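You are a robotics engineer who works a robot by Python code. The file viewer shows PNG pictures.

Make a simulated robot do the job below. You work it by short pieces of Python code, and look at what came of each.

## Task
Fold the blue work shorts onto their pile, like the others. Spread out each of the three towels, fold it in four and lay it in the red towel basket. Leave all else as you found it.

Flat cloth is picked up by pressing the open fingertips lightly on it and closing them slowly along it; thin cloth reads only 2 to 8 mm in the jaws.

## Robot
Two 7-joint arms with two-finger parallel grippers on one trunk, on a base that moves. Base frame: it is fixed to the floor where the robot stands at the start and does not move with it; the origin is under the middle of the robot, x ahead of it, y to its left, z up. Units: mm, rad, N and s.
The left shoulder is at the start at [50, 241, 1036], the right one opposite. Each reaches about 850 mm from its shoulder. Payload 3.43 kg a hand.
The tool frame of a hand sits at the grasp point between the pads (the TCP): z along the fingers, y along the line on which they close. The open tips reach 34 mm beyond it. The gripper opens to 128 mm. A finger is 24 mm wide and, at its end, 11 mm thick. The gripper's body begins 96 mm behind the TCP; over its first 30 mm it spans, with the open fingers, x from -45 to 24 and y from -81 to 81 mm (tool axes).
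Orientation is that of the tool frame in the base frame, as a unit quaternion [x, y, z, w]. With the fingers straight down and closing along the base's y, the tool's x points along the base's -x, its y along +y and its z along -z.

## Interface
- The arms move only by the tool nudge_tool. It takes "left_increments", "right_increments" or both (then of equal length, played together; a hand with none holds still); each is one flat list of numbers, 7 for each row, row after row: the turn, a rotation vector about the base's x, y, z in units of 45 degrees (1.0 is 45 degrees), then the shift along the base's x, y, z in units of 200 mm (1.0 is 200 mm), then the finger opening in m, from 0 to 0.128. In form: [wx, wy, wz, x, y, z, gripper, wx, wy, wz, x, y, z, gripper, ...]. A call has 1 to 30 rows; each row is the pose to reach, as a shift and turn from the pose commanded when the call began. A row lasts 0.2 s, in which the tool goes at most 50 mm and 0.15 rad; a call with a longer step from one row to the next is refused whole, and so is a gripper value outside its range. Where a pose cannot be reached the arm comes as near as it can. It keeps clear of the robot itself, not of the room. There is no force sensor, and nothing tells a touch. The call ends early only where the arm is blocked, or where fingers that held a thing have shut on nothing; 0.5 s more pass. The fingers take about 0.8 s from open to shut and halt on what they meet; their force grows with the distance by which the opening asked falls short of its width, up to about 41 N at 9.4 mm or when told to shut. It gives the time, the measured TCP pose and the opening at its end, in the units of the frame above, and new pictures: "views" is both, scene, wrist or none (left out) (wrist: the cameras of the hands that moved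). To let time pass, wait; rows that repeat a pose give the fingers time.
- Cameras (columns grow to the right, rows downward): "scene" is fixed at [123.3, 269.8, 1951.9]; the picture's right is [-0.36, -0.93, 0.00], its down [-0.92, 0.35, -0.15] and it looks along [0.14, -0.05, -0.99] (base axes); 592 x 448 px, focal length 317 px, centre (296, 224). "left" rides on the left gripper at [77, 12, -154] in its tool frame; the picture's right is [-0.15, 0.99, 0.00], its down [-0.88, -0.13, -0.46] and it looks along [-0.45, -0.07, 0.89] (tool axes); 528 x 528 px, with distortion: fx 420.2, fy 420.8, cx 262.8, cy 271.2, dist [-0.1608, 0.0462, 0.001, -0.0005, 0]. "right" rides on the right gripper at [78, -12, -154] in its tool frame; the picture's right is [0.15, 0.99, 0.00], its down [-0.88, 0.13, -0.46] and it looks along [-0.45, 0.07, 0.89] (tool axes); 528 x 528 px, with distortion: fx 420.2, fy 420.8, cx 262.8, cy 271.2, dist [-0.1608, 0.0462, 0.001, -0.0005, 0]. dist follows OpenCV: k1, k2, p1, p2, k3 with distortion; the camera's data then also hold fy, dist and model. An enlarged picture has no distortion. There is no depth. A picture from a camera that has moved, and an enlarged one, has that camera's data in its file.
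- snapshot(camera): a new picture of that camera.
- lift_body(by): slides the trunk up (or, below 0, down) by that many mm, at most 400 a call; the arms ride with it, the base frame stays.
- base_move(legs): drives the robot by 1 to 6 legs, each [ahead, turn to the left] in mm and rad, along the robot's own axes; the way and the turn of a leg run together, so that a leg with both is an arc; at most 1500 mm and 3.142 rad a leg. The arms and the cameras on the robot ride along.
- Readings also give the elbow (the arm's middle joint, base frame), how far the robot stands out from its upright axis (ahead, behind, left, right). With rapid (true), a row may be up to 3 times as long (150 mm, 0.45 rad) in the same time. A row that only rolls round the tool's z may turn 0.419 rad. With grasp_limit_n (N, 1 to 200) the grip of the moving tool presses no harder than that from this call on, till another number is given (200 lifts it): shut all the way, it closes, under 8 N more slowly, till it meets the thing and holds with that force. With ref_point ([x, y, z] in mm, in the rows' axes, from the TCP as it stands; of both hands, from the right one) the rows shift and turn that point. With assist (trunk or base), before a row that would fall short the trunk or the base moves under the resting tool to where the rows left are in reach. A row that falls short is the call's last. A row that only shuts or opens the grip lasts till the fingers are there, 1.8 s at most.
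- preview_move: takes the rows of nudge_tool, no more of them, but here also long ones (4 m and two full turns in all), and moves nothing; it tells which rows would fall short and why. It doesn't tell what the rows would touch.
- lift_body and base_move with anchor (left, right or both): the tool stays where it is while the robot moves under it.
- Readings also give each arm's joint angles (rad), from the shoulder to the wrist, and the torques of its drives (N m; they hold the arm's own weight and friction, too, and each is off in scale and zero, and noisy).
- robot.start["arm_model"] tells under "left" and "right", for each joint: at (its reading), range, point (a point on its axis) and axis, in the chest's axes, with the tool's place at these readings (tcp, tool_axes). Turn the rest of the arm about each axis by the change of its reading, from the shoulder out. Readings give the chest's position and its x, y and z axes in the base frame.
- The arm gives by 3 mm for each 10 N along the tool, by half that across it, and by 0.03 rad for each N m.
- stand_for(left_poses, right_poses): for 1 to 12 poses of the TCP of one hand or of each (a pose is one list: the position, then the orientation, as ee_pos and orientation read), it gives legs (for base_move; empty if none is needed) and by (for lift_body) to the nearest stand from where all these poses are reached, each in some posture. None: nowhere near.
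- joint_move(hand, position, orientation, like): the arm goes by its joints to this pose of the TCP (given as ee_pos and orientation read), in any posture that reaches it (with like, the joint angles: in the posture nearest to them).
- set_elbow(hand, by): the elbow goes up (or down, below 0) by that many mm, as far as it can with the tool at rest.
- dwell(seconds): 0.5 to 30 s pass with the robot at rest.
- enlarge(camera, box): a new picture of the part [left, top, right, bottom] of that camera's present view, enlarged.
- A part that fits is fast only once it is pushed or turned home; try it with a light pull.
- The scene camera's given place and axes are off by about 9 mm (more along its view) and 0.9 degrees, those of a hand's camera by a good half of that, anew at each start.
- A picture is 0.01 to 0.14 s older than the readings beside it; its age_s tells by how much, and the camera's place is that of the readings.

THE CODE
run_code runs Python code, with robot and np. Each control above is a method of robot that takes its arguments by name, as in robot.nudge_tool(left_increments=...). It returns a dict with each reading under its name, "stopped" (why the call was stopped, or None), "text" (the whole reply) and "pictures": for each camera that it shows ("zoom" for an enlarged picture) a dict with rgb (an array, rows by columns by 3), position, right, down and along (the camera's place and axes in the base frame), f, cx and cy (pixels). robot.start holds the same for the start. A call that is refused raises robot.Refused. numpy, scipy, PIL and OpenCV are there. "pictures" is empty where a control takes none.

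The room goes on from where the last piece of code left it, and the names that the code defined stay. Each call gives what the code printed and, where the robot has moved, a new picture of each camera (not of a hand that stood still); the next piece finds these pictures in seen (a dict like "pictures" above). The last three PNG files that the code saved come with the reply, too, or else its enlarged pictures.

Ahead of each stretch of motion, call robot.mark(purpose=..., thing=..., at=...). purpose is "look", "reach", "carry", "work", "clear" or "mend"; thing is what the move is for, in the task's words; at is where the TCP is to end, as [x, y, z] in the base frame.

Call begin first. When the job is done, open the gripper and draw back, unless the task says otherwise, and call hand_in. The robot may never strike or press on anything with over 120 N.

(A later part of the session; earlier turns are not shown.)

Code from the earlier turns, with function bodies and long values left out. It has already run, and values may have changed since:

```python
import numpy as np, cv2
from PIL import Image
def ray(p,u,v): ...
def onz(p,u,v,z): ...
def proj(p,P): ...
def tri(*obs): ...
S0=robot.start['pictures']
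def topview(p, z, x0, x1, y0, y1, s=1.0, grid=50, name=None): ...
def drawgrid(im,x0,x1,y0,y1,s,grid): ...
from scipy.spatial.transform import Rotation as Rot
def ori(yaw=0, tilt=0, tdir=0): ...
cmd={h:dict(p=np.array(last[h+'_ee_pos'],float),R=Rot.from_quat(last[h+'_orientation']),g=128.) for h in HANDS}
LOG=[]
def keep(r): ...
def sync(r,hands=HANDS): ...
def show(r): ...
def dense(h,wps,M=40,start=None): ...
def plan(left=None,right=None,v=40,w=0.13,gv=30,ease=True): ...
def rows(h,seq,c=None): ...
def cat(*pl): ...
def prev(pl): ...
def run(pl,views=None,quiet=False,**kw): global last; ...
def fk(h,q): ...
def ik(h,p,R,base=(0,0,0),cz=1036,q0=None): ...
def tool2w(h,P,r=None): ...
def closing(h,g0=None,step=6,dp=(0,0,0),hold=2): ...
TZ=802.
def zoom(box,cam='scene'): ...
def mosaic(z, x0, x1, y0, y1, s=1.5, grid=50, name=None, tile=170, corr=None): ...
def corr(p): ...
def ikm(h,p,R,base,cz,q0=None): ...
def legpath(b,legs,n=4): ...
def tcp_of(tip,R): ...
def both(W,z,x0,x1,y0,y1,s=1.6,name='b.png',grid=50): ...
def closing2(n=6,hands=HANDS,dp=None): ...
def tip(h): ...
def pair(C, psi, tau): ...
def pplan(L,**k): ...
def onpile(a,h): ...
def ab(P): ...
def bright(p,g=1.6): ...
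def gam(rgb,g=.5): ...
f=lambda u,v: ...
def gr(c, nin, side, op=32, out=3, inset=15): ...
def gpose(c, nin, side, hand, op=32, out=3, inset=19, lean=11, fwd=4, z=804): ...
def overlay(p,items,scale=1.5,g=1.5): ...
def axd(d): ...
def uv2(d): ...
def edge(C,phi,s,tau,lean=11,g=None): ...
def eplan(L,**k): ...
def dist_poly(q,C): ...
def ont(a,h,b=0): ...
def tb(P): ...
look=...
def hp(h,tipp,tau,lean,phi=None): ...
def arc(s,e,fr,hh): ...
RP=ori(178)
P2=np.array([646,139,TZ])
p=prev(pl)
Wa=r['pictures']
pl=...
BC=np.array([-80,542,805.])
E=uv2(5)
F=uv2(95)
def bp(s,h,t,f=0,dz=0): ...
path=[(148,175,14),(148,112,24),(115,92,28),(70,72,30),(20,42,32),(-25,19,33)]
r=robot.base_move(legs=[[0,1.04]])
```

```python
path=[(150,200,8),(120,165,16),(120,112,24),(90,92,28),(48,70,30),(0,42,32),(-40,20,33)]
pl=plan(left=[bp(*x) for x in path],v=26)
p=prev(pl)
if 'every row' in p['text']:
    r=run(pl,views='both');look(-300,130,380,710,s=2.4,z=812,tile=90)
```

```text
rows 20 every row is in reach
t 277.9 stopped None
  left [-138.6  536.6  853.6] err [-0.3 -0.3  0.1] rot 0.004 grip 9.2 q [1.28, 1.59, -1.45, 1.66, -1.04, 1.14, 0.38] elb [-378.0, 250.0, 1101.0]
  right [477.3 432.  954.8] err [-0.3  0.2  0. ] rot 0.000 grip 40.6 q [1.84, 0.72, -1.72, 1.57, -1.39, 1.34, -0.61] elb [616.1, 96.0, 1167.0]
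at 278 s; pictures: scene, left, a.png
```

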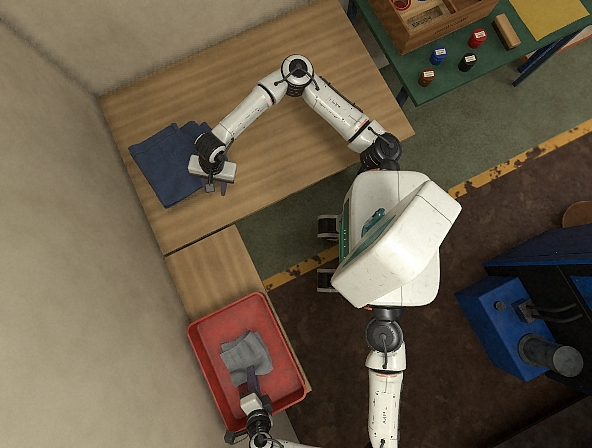

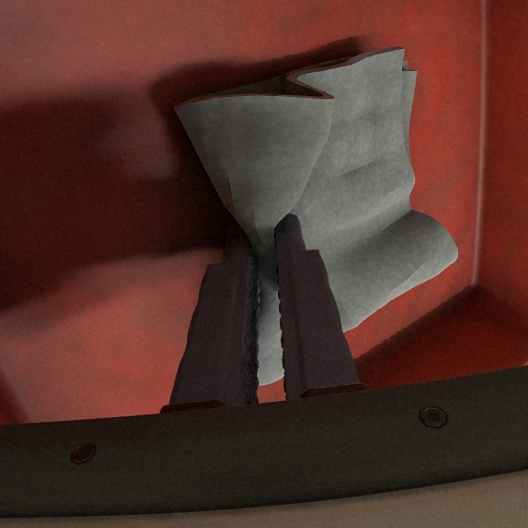

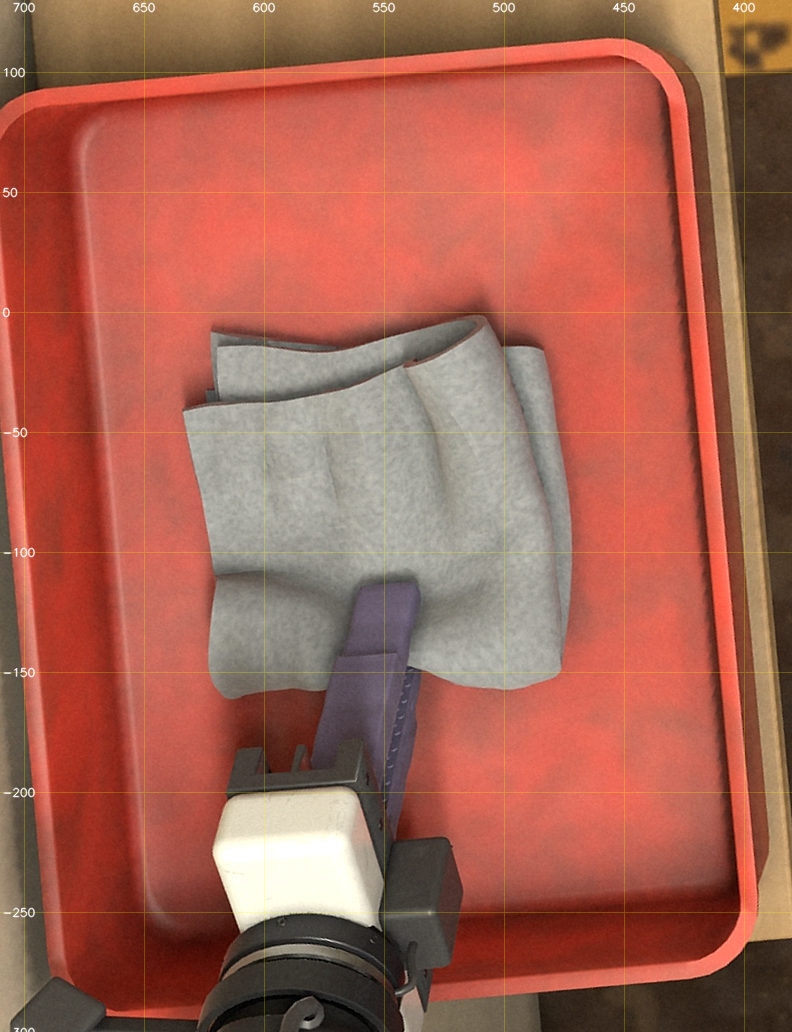

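```python
pl=plan(left=[(*bp(-41,25,33),36),(*bp(-72,46,31),38),(*bp(-92,85,28),40),(*bp(-95,170,18),40)],v=22,gv=10)
p=prev(pl)
if 'every row' in p['text']:
    robot.mark(purpose='clear',thing='first towel in the red basket',at=list(pl['left'][-1][0]))
    r=run(pl,views='both');look(-300,380,380,730,s=1.6,z=812,tile=100)
```

```text
rows 13 every row is in reach
t 280.9 stopped None
  left [-185.9  532.3 1007.2] err [-0.8 -0.5 -0.1] rot 0.004 grip 40.3 q [1.51, 1.5, -1.09, 1.6, -1.29, 1.81, 0.66] elb [-367.0, 273.0, 1109.0]
  right [477.2 432.1 954.8] err [-0.4  0.3  0. ] rot 0.000 grip 40.6 q [1.84, 0.72, -1.72, 1.57, -1.39, 1.34, -0.61] elb [616.1, 96.0, 1167.0]
at 281 s; pictures: scene, left, a.png
```

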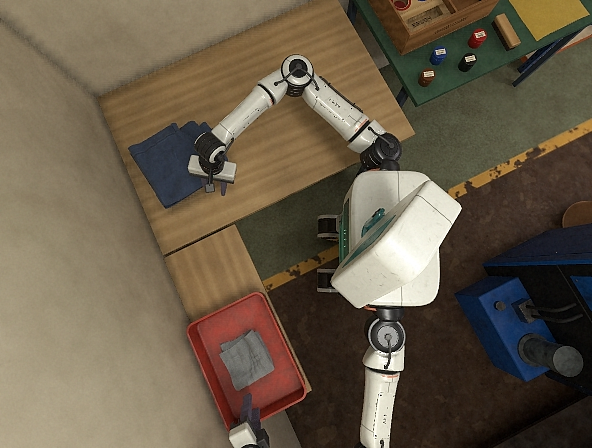

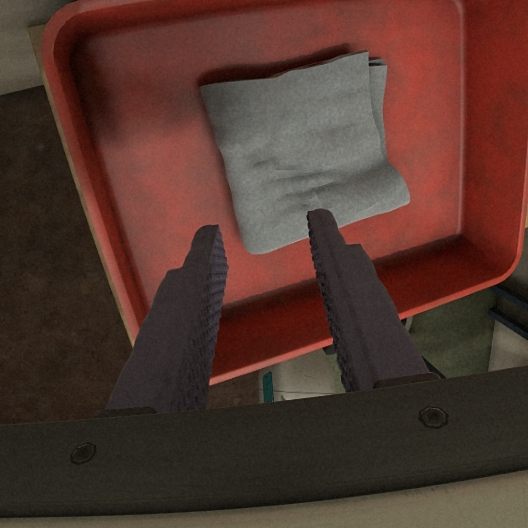

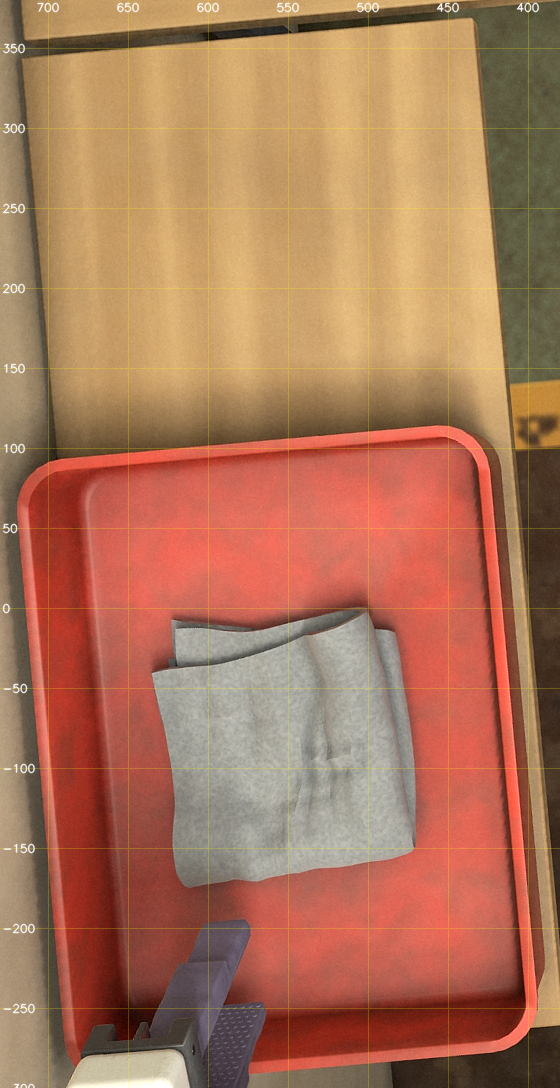

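```python
for i,(c,p,tcp,R) in enumerate(LOG):
    if c=='right' and tcp[1]>400: print(i,tcp)
sel=[l for l in LOG if l[0]=='right' and 500<l[2][1]<520 and l[2][0]<360][:3]
ims=[cv2.resize(gam(l[1]['rgb'][230:370,200:400],.5),None,fx=2.6,fy=2.6,interpolation=cv2.INTER_CUBIC) for l in sel]
Image.fromarray(np.hstack(ims)).save('a.png')
Image.fromarray(np.hstack([gam(zoom([170,0,370,110],'right')['rgb'],.45),gam(zoom([230,270,528,420],'left')['rgb'],.45)])).save('b.png')
Image.fromarray(gam(zoom([178,224,226,256])['rgb'],.4)).save('c.png')
```

```text
28 [703.4 452.5 987.9]
30 [568.7 421.3 864.3]
32 [500.8 405.3 981.6]
34 [340.3 512.6 907.6]
36 [337.1 513.1 839.2]
38 [353.8 508.6 897.4]
40 [ 387.3  438.1 1180.1]
at 281 s; pictures: a.png, b.png, c.png
```

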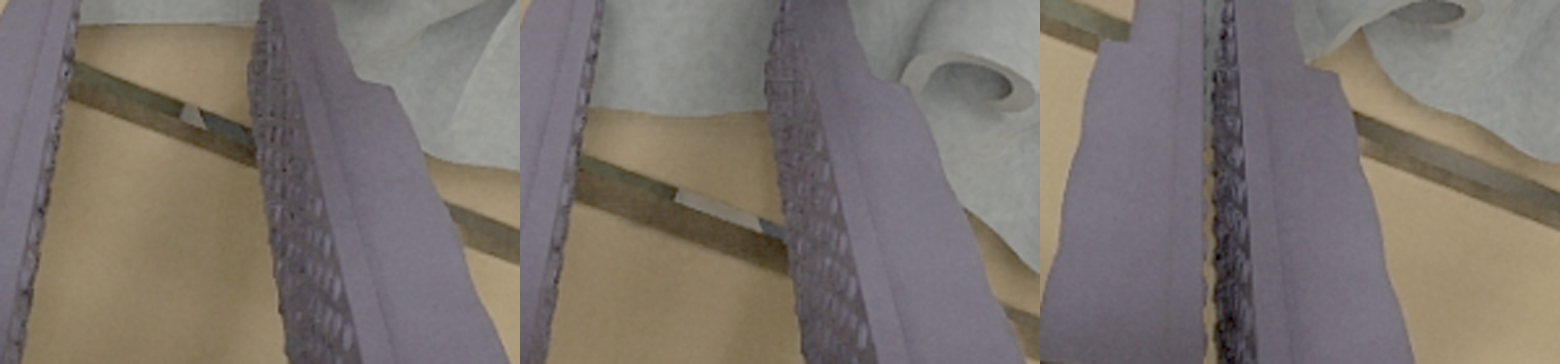

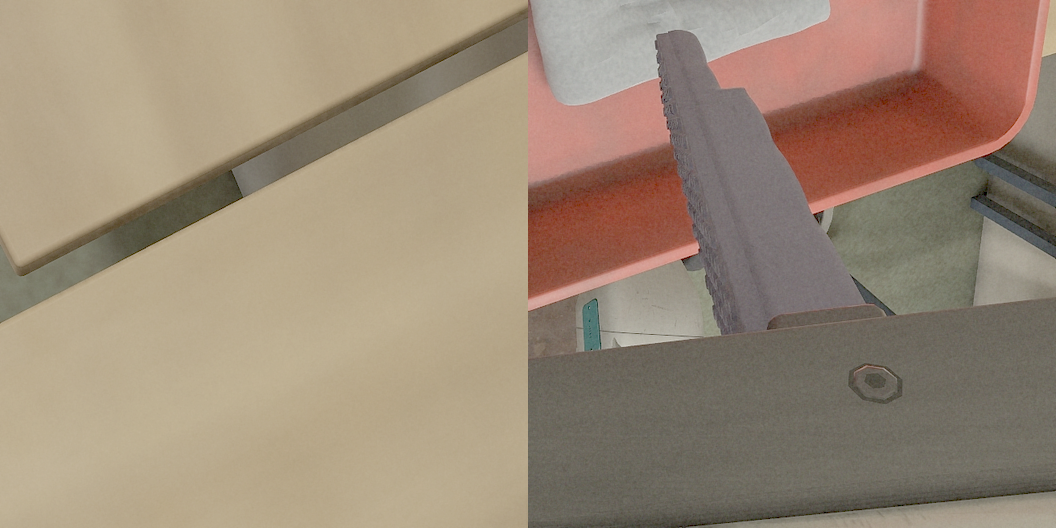

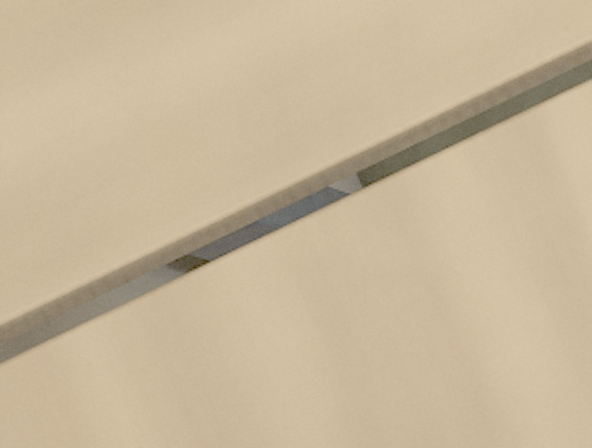

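```python
r=robot.dwell(seconds=3);last=r
s=robot.snapshot(camera='scene')['pictures']['scene']
Image.fromarray(cv2.resize(gam(s['rgb'],.6),None,fx=2.2,fy=2.2,interpolation=cv2.INTER_CUBIC)).save('c.png')
```

```text
at 284 s; pictures: scene, c.png
```

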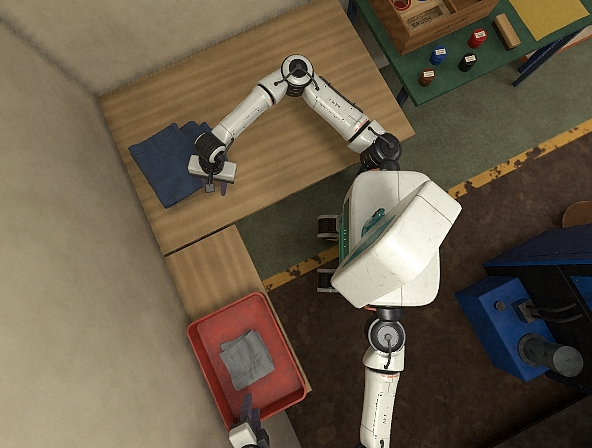

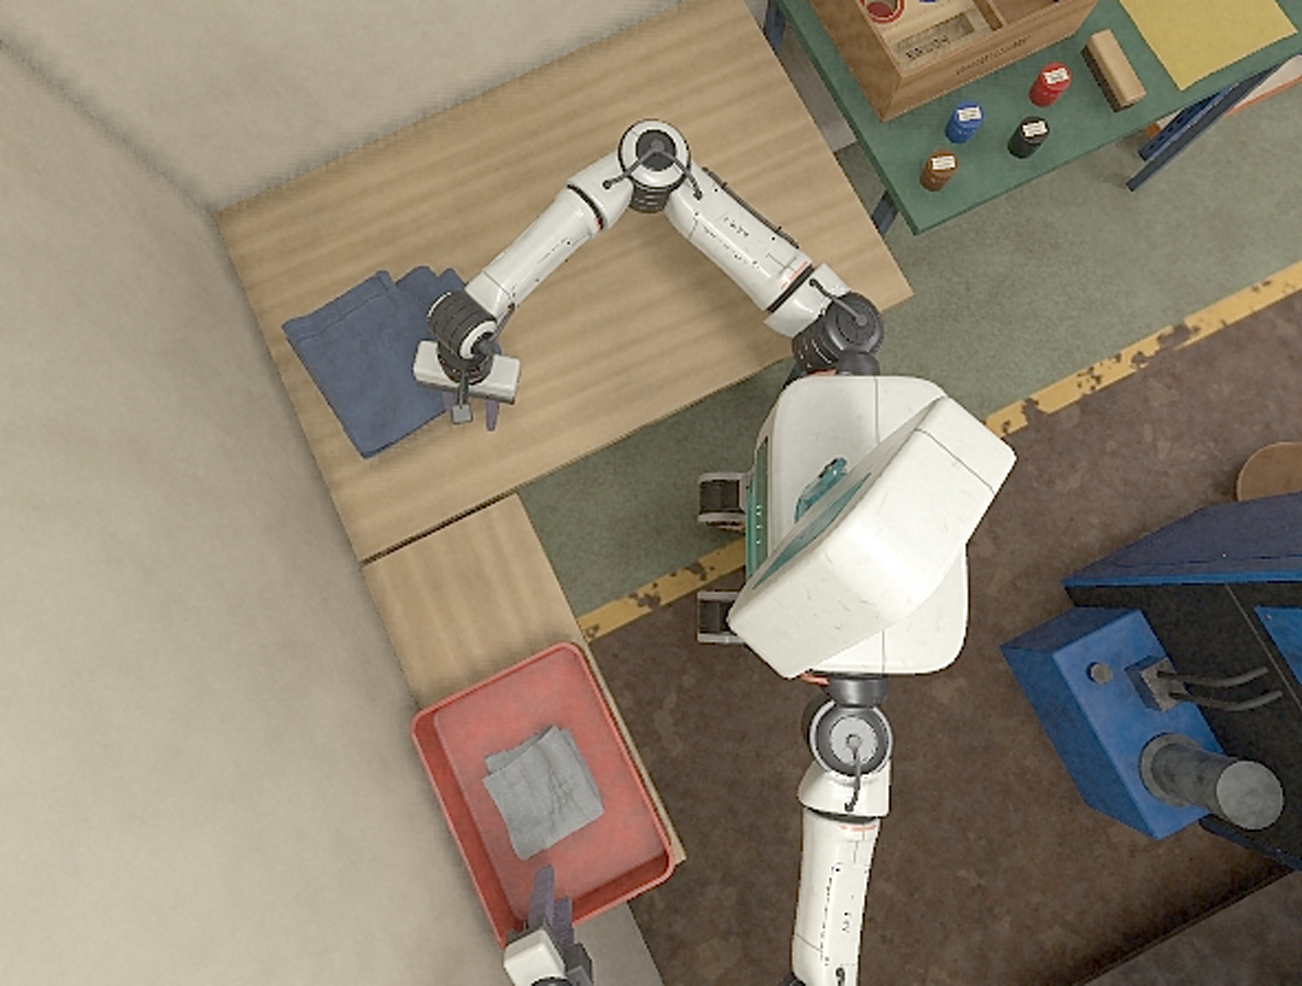

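```python
sc=corr(s)
for n,uv in dict(backwall1=(510,447),backwall2=(591,396),leftwall1=(288,412),leftwall2=(301,447),stool=(580,215),rackfoot=(519,74),greenleg=(515,85),machine=(487,268),box=(456,295)).items(): print(n,onz(sc,*uv,0))
def lookR(az,pitch,roll=0):
    z=np.array([np.cos(np.radians(az))*np.cos(np.radians(pitch)),np.sin(np.radians(az))*np.cos(np.radians(pitch)),np.sin(np.radians(pitch))])
    x=np.array([0,0,1.])-z*z[2];x/=np.linalg.norm(x)
    return Rot.from_matrix(np.stack([x,np.cross(z,x),z],1))*Rot.from_euler('z',roll,degrees=True)
b=(110,-13.6,71.7)
for h,p,az,pt,ro in [('right',[560,-330,1330],-85,-5,0),('right',[560,-330,1330],-85,-30,180),('right',[600,-300,1300],-80,-15,90),('right',[600,-300,1300],-80,-15,-90),('left',[-420,150,1300],215,-10,0),('left',[-400,100,1300],240,-10,0)]:
    q,e=ikm(h,p,lookR(az,pt,ro),b,1102);print(h,p,az,pt,ro,np.round(q,2).tolist(),round(e,1))
```

```text
backwall1 [-1199.8  -472.2     0. ]
backwall2 [-1120.7 -1019.3     0. ]
leftwall1 [-594.2  625.6    0. ]
leftwall2 [-791.4  621.7    0. ]
stool [ -170.9 -1462.5     0. ]
rackfoot [  814.6 -1545.      0. ]
greenleg [  753.4 -1485.      0. ]
machine [-260.2 -788.7    0. ]
box [-339.  -546.5    0. ]
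right [560, -330, 1330] -85 -5 0 [2.77, 1.74, -1.26, 2.19, 1.92, 1.91, -0.41] 0.0
right [560, -330, 1330] -85 -30 180 [2.07, 0.89, 0.04, 1.84, 1.25, 1.51, 2.72] 0.0
right [600, -300, 1300] -80 -15 90 [1.76, 0.5, 0.52, 2.12, 1.19, 0.96, 1.24] 0.0
right [600, -300, 1300] -80 -15 -90 [2.49, -0.24, 1.09, 2.12, 2.5, -0.58, 2.77] 0.0
left [-420, 150, 1300] 215 -10 0 [2.09, -0.33, 1.02, 2.17, -0.08, 0.58, 0.81] 0.0
left [-400, 100, 1300] 240 -10 0 [1.92, -0.02, 0.91, 2.03, -0.03, 0.86, 0.88] 0.0
at 284 s; pictures: none, as the robot has not moved
```

```python
def loc(p,b=(110,-13.6,71.7)):
    return np.r_[Rot.from_euler('z',b[2],degrees=True).apply([p[0],p[1],0])[:2]+b[:2],p[2]]
pl=plan(right=[(loc([560,-260,1110]),ori(-70,40,55),None),(loc([560,-330,1290]),ori(-128,84,52),70)],v=45,w=.14)
p=prev(pl)
if 'every row' in p['text']:
    robot.mark(purpose='look',thing='the other two towels',at=list(pl['right'][-1][0]))
    r=run(pl)
    r=robot.base_move(legs=[[0,-1.75]]);last=r;sync(r);print(r['stopped'],r['robot x, y, heading']);show(r)
```

```text
rows 16 every row is in reach
t 287.7 stopped None
  left [-185.9  532.2 1007.1] err [-0.8 -0.6 -0.2] rot 0.003 grip 40.3 q [1.51, 1.5, -1.09, 1.6, -1.29, 1.81, 0.66] elb [-367.0, 273.0, 1109.0]
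  right [ 598.4  414.6 1290.4] err [-0.7  0.1  0.4] rot 0.006 grip 68.6 q [2.23, 0.93, -1.63, 1.97, -2.43, 1.43, 1.28] elb [632.0, 5.0, 1225.0]
stopped in leg 1: the robot was blocked (the scanner: something stands in an arm's way); the commanded pose is now the measured one [109.4, -15.9, 1.029]
t 292.3 stopped stopped in leg 1: the robot was blocked (the scanner: something stands in an arm's way); the commanded pose is now the measured one
  left [ -93.1  573.2 1007. ] err [0. 0. 0.] rot 0.000 grip 40.3 q [1.51, 1.5, -1.09, 1.6, -1.29, 1.81, 0.66] elb [-314.0, 347.0, 1109.0]
  right [ 661.7  329.4 1290.1] err [0. 0. 0.] rot 0.000 grip 68.6 q [2.23, 0.93, -1.63, 1.97, -2.43, 1.43, 1.28] elb [628.0, -80.0, 1224.0]
at 292 s; pictures: scene, right, left
```

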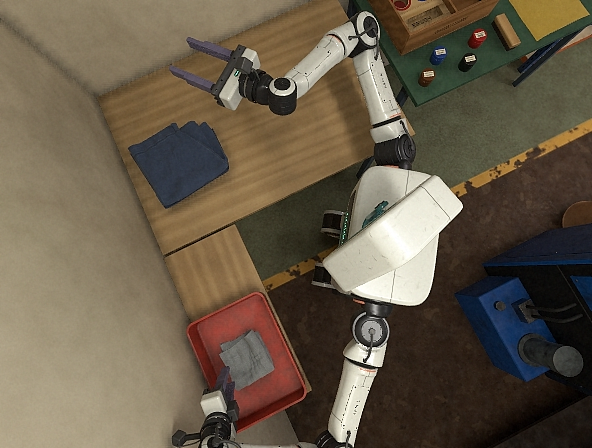

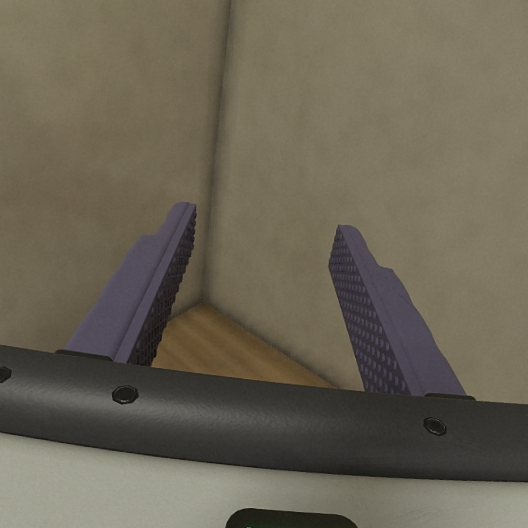

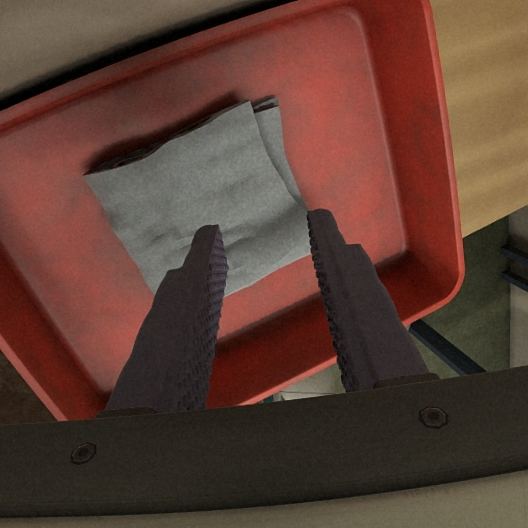

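```python
b=(110,-13.6,np.degrees(1.029))
pl=plan(left=[(loc([440,225,1040],b),ori(225,15,50),None)],v=40)
p=prev(pl)
if 'every row' in p['text']:
    robot.mark(purpose='look',thing='the other two towels',at=list(pl['left'][-1][0]))
    r=run(pl)
    r=robot.base_move(legs=[[0,-1.62]]);last=r;sync(r);print(r['stopped'],r['robot x, y, heading']);show(r)
```

```text
rows 8 every row is in reach
t 294.3 stopped None
  left [ 144.5  479.3 1040.6] err [ 0.4 -0.1  0.6] rot 0.005 grip 40.3 q [1.75, 0.91, -1.22, 1.97, -1.48, 1.83, 0.82] elb [-168.0, 445.0, 1145.0]
  right [ 661.7  329.5 1290.2] err [0.  0.1 0.1] rot 0.000 grip 68.6 q [2.23, 0.93, -1.62, 1.97, -2.43, 1.43, 1.28] elb [628.0, -80.0, 1224.0]
None [114.2, -11.6, -0.644]
t 298.7 stopped None
  left [ 597.3  -99.2 1040.1] err [0. 0. 0.] rot 0.000 grip 40.3 q [1.75, 0.92, -1.22, 1.97, -1.48, 1.82, 0.82] elb [596.0, 215.0, 1145.0]
  right [ 394.  -597.9 1289.7] err [0. 0. 0.] rot 0.000 grip 68.6 q [2.23, 0.93, -1.62, 1.97, -2.43, 1.43, 1.28] elb [-10.0, -521.0, 1224.0]
at 299 s; pictures: scene, right, left
```

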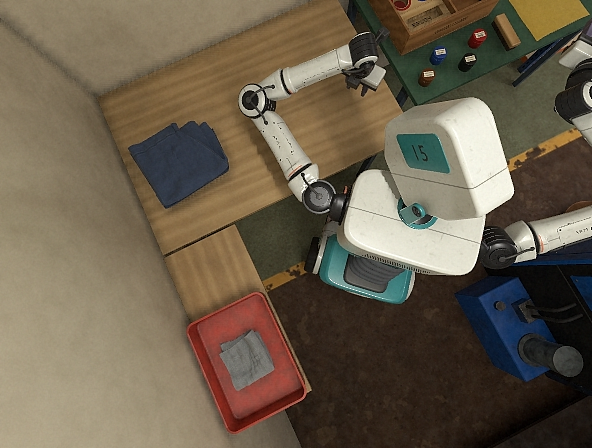

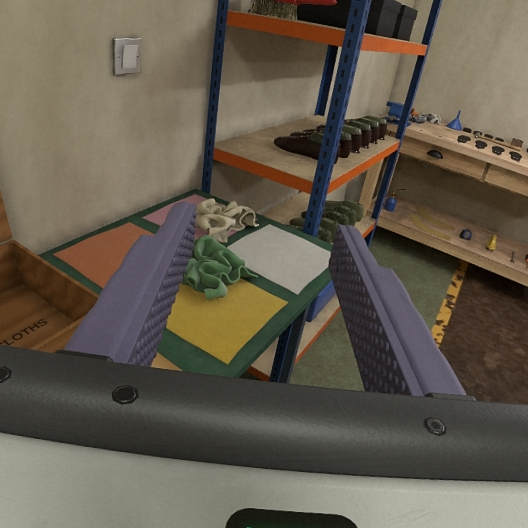

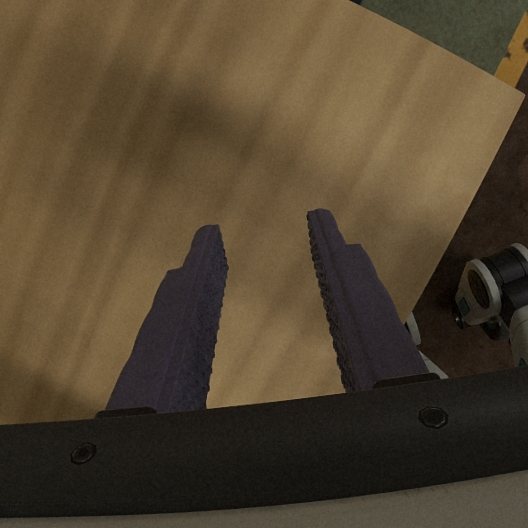

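```python
G0=seen['right'];G0s=corr(seen['scene'])
GZ=zoom([130,170,350,390],'right');Image.fromarray(cv2.resize(bright(GZ,1.4),None,fx=2,fy=2,interpolation=cv2.INTER_CUBIC)).save('a.png')
a=zoom([170,185,280,310],'right');GZ2=a;Image.fromarray(cv2.resize(bright(a,1.4),None,fx=2,fy=2,interpolation=cv2.INTER_CUBIC)).save('b.png')
Image.fromarray(np.hstack([bright(zoom([350,60,528,300],'right'),1.5),bright(zoom([0,200,200,400],'right'),1.6)])).save('c.png')
print(tri((G0,228,365),(corr(S0['scene']),536.5,41)))
```

```text
(array([ 628.7, -913.3,  818.6]), [3.0, 3.0])
at 299 s; pictures: a.png, b.png, c.png
```

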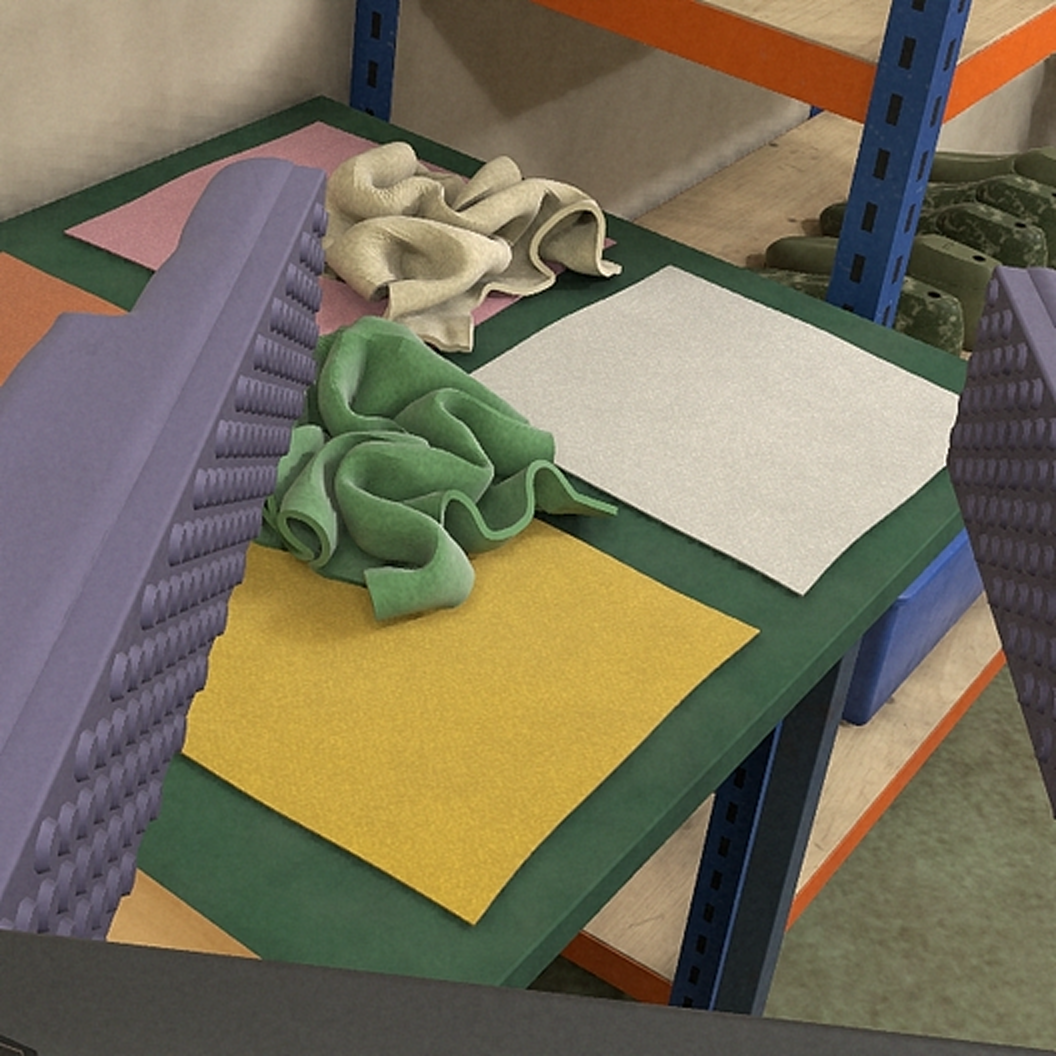

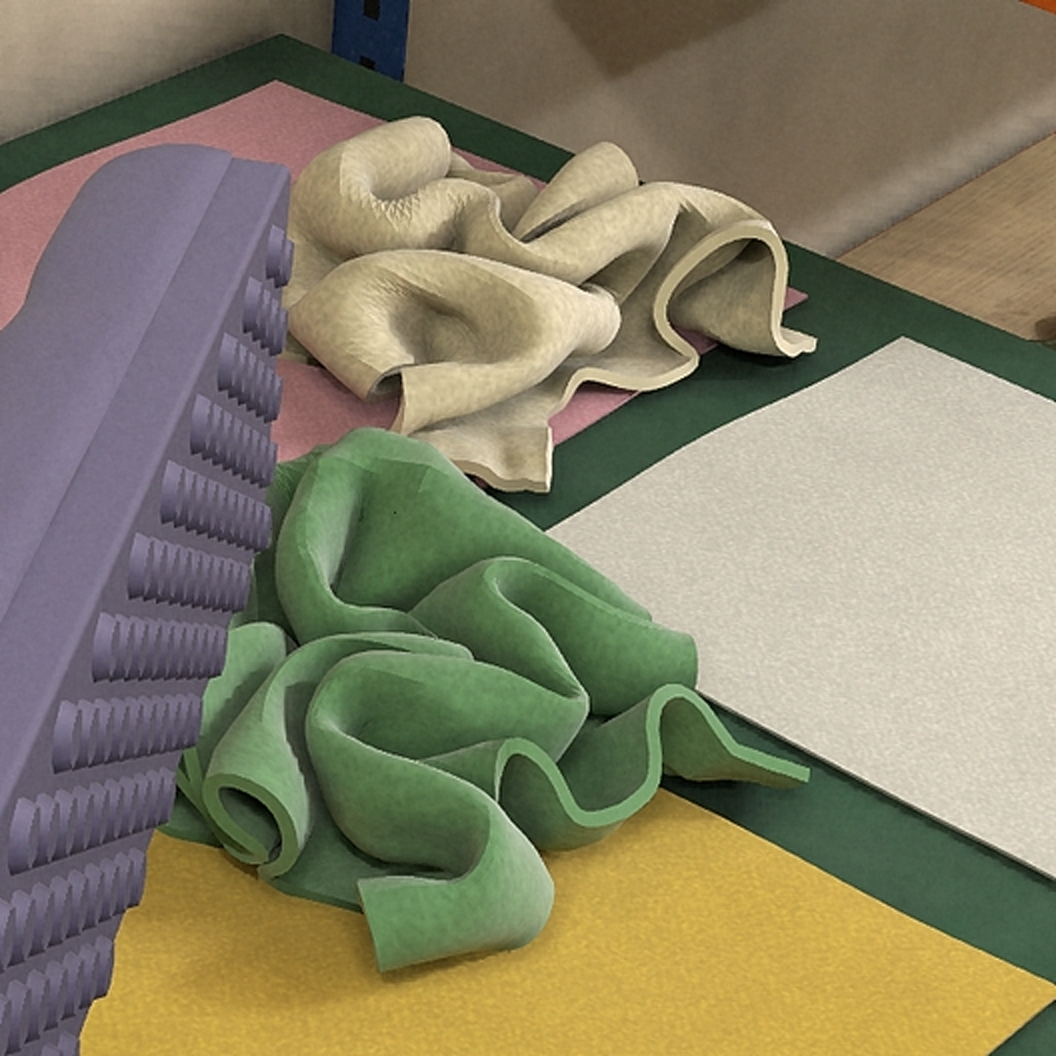

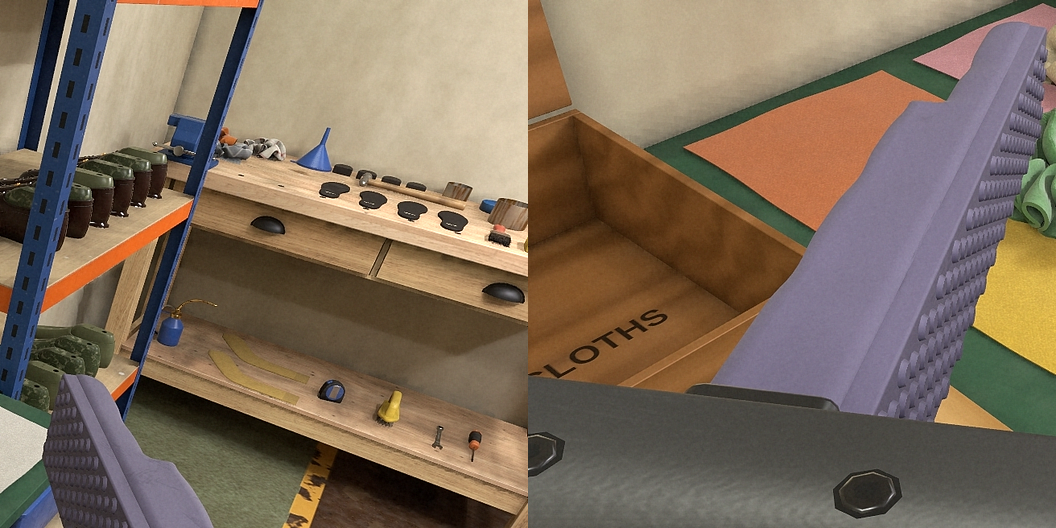

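```python
GT=815.
im=topview(G0,GT,500,1300,-1600,-650,s=1.1,grid=0);im2=topview(GZ,GT,500,1300,-1600,-650,s=1.1,grid=0);m=im2.sum(2)>0;m=cv2.erode(m.astype(np.uint8),np.ones((5,5)))>0;im[m]=im2[m]
Image.fromarray(drawgrid(np.clip(im*1.4,0,255).astype(np.uint8),500,1300,-1600,-650,1.1,50)).save('a.png')
for n,uv in dict(g1=(190,485),g2=(404,388),c1=(275,245),c2=(408,174)).items(): print(n,onz(GZ2,*uv,GT+4))
print('table corners',onz(G0,197,190,GT),onz(G0,240,374,GT),onz(corr(S0['scene']),420,105,GT),onz(corr(S0['scene']),591,24,GT))
print('rack posts',onz(G0,207,190,GT),onz(G0,310,236,GT),onz(G0,372,240,300))
for n,uv in dict(yellow=(228,365),y2=(289,302),w1=(297,294),w2=(269,224),p=(197,195),o=(52,255)).items(): print(n,onz(G0,*uv,GT+1))
```

```text
g1 [  790.5 -1026.5   819. ]
g2 [  771.3 -1183.9   819. ]
c1 [  927.7 -1248.1   819. ]
c2 [  935.  -1398.1   819. ]
table corners [ 1231.8 -1437.6   815. ] [ 604.1 -917.5  815. ] [ 547.5 -380.9  815. ] [  615.4 -1145.6   815. ]
rack posts [ 1212.3 -1465.9   815. ] [  803.2 -1478.2   815. ] [  977.1 -2662.9   300. ]
yellow [ 633.3 -917.8  816. ]
y2 [  663.8 -1162.4   816. ]
w1 [  668.2 -1202.5   816. ]
w2 [  925.3 -1436.3   816. ]
p [ 1200.9 -1406.8   816. ]
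o [1162.  -873.6  816. ]
at 299 s; pictures: a.png
```

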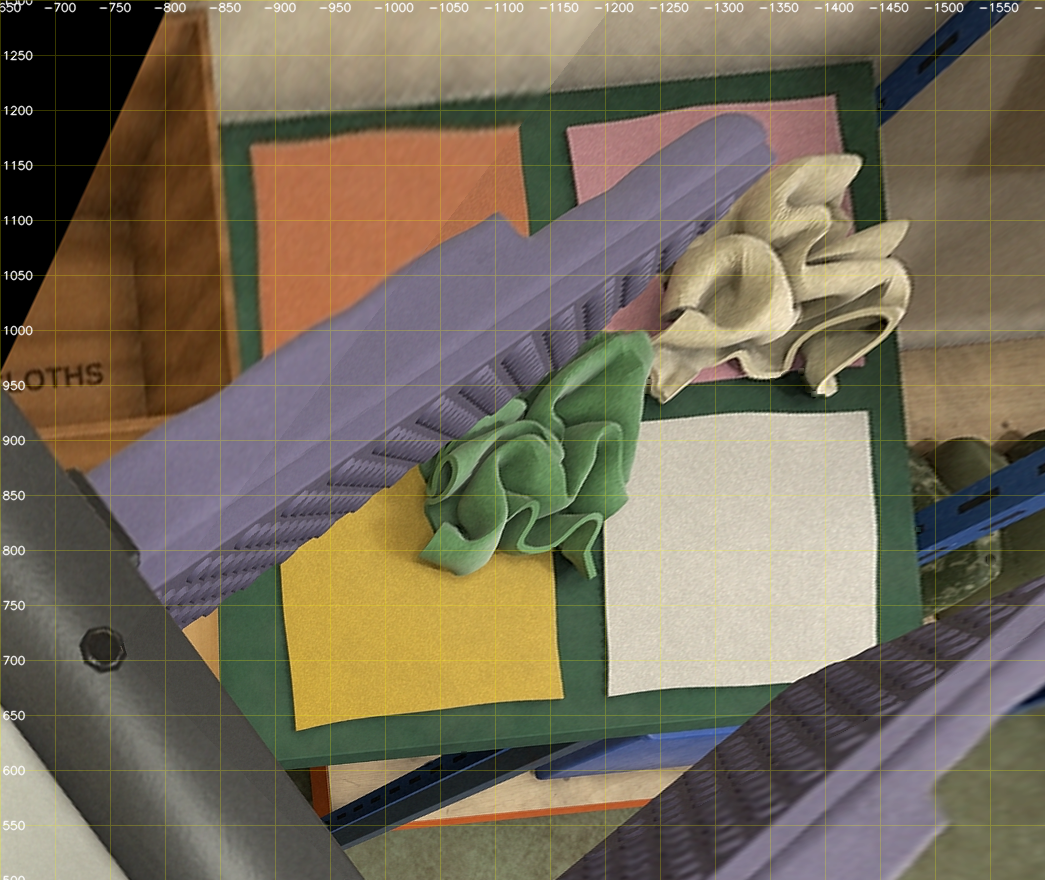

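```python
def base_now():
    c=last['chest position'];ax=last['chest axes'][0];return (c[0],c[1],float(np.degrees(np.arctan2(ax[1],ax[0]))))
b=base_now();print(b)
q=edge(loc([560,0,1075],b),b[2],210,28,8,36)
pl=plan(left=[(loc([500,170,1080],b),ori(b[2]+130,18,b[2]),38),q['left']],right=[(loc([560,-250,1190],b),ori(b[2]-145,55,b[2]-10),50),q['right']],v=45,w=.14)
p=prev(pl)
legs=[[0,-0.80],[720,0.0],[255,1.25]]
for x in legpath(b,legs,3): print(np.round(x))
if 'every row' in p['text']:
    robot.mark(purpose='reach',thing='green towel, two neighbouring corners',at=[795,-1035,850])
    r=run(pl);print(r['stands out'])
```

```text
(110.4, -13.4, -37.070432055293644)
rows 16 every row is in reach
[110. -13. -52.]
[110. -13. -68.]
[110. -13. -83.]
[ 140. -252.  -83.]
[ 170. -490.  -83.]
[ 199. -728.  -83.]
[ 227. -808.  -59.]
[ 285. -871.  -35.]
[ 363. -904.  -11.]
t 302.5 stopped None
  left [ 610.3 -254.4 1104.6] err [-0.5 -0.5 -0.1] rot 0.001 grip 37.3 q [1.88, 0.55, -1.3, 1.62, -1.65, 1.63, -0.53] elb [591.0, 108.0, 1189.0]
  right [ 478.4 -428.9 1104.7] err [-0.1  0.1 -0. ] rot 0.001 grip 35.6 q [2.12, 0.57, -1.64, 1.62, -1.45, 1.41, -0.53] elb [99.0, -496.0, 1243.0]
[590.0, 280.0, 460.0, 460.0]
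at 303 s; pictures: scene, right, left
```

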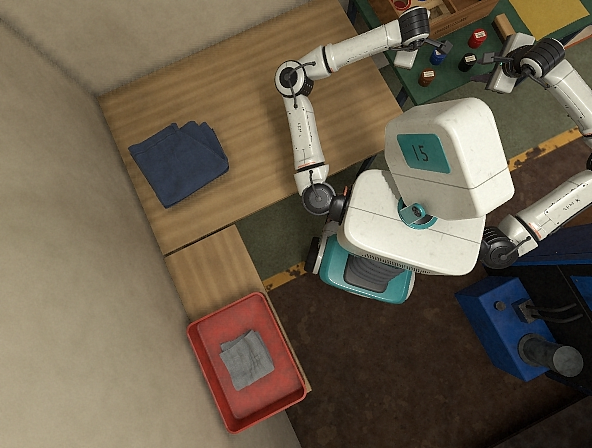

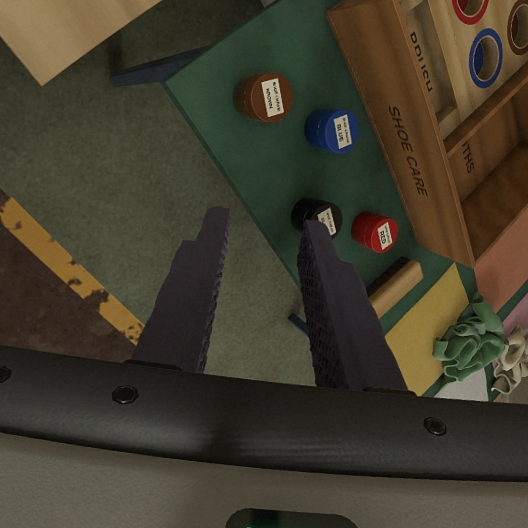

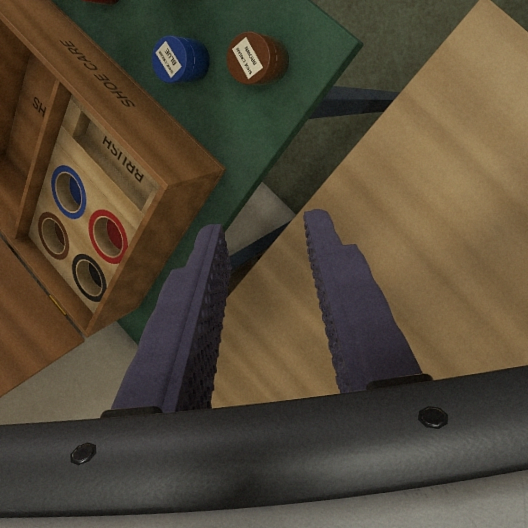

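```python
print('green corner',tri((seen['right'],166,79),(seen['left'],361,44)),'box',tri((seen['right'],326,11),(seen['left'],224,170)))
G1=dict(seen)
legs=[[0,-0.705],[900,0.0],[70,1.10]]
print(np.round(legpath(base_now(),legs,2)))
r=robot.base_move(legs=legs);last=r;sync(r);print(r['stopped'],r['robot x, y, heading'],r['chest position']);show(r)
```

```text
green corner (array([ 565.1, -379.6,  794.9]), [2.6, 2.6]) box (array([ 786.1, -403.1,  790. ]), [0.9, 0.9])
[[ 110.  -14.  -57.]
 [ 110.  -14.  -77.]
 [ 208. -453.  -77.]
 [ 306. -892.  -77.]
 [ 322. -923.  -46.]
 [ 352. -940.  -14.]]
None [363.0, -955.3, -0.245] [361.6, -958.7, 1101.2]
t 312.0 stopped None
  left [ 916.2 -984.2 1104.5] err [0. 0. 0.] rot 0.000 grip 37.3 q [1.87, 0.55, -1.3, 1.62, -1.65, 1.63, -0.53] elb [756.0, -658.0, 1188.0]
  right [  862.9 -1197.6  1104.6] err [0. 0. 0.] rot 0.000 grip 35.6 q [2.12, 0.57, -1.64, 1.62, -1.45, 1.41, -0.53] elb [540.0, -1407.0, 1242.0]
at 312 s; pictures: scene, right, left
```

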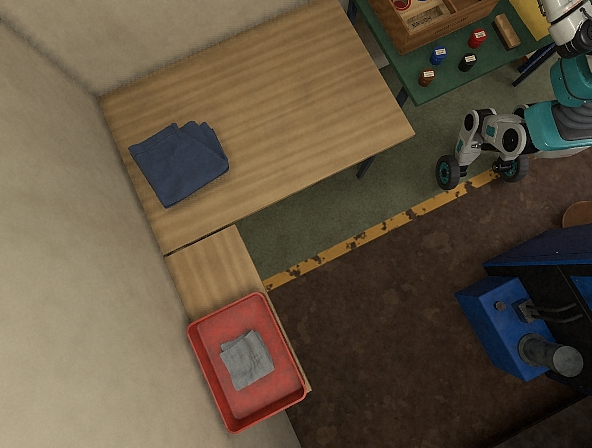

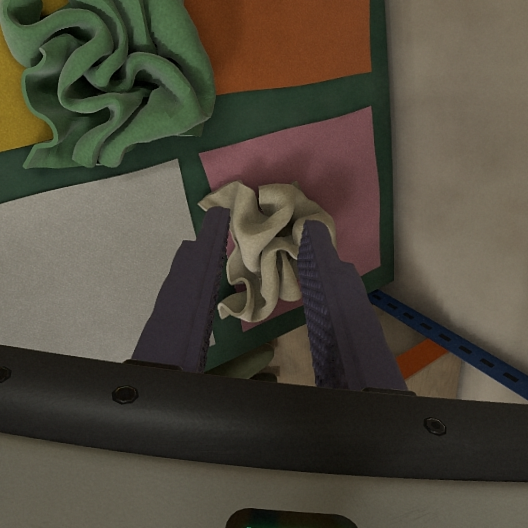

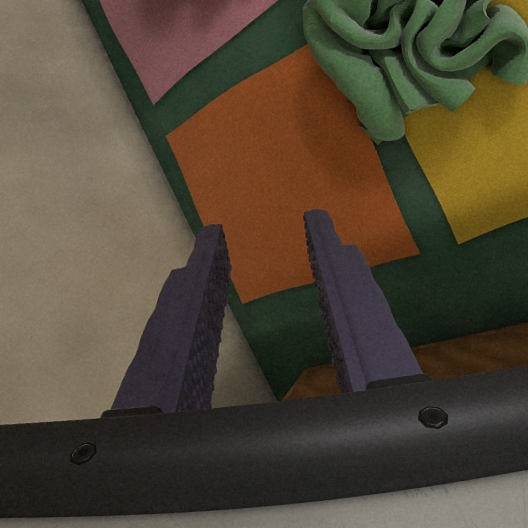

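```python
G2=dict(seen)
print('orange',tri((G2['left'],166,135),(G2['right'],371,70)),'pink',tri((G2['left'],154,103),(G2['right'],372,107)))
print('white',tri((G2['right'],215,345),(G0,269,224)),'orange2',tri((G2['left'],243,303),(G0,52,255)))
ZA=zoom([0,0,230,190],'right');ZB=zoom([290,0,528,160],'left');ZC=zoom([185,165,365,345],'right')
Image.fromarray(cv2.resize(bright(ZA,1.8),None,fx=2,fy=2,interpolation=cv2.INTER_CUBIC)).save('a.png')
Image.fromarray(cv2.resize(bright(ZB,1.8),None,fx=2,fy=2,interpolation=cv2.INTER_CUBIC)).save('b.png')
Image.fromarray(cv2.resize(bright(ZC,1.8),None,fx=2,fy=2,interpolation=cv2.INTER_CUBIC)).save('c.png')
```

```text
orange (array([ 1198.5, -1125.6,   798.4]), [0.8, 0.8]) pink (array([ 1204.6, -1173.8,   792.3]), [0.4, 0.4])
white (array([  930.3, -1441.1,   812.2]), [1.7, 1.7]) orange2 (array([1171.8, -877.9,  810. ]), [0.5, 0.5])
at 312 s; pictures: a.png, b.png, c.png
```

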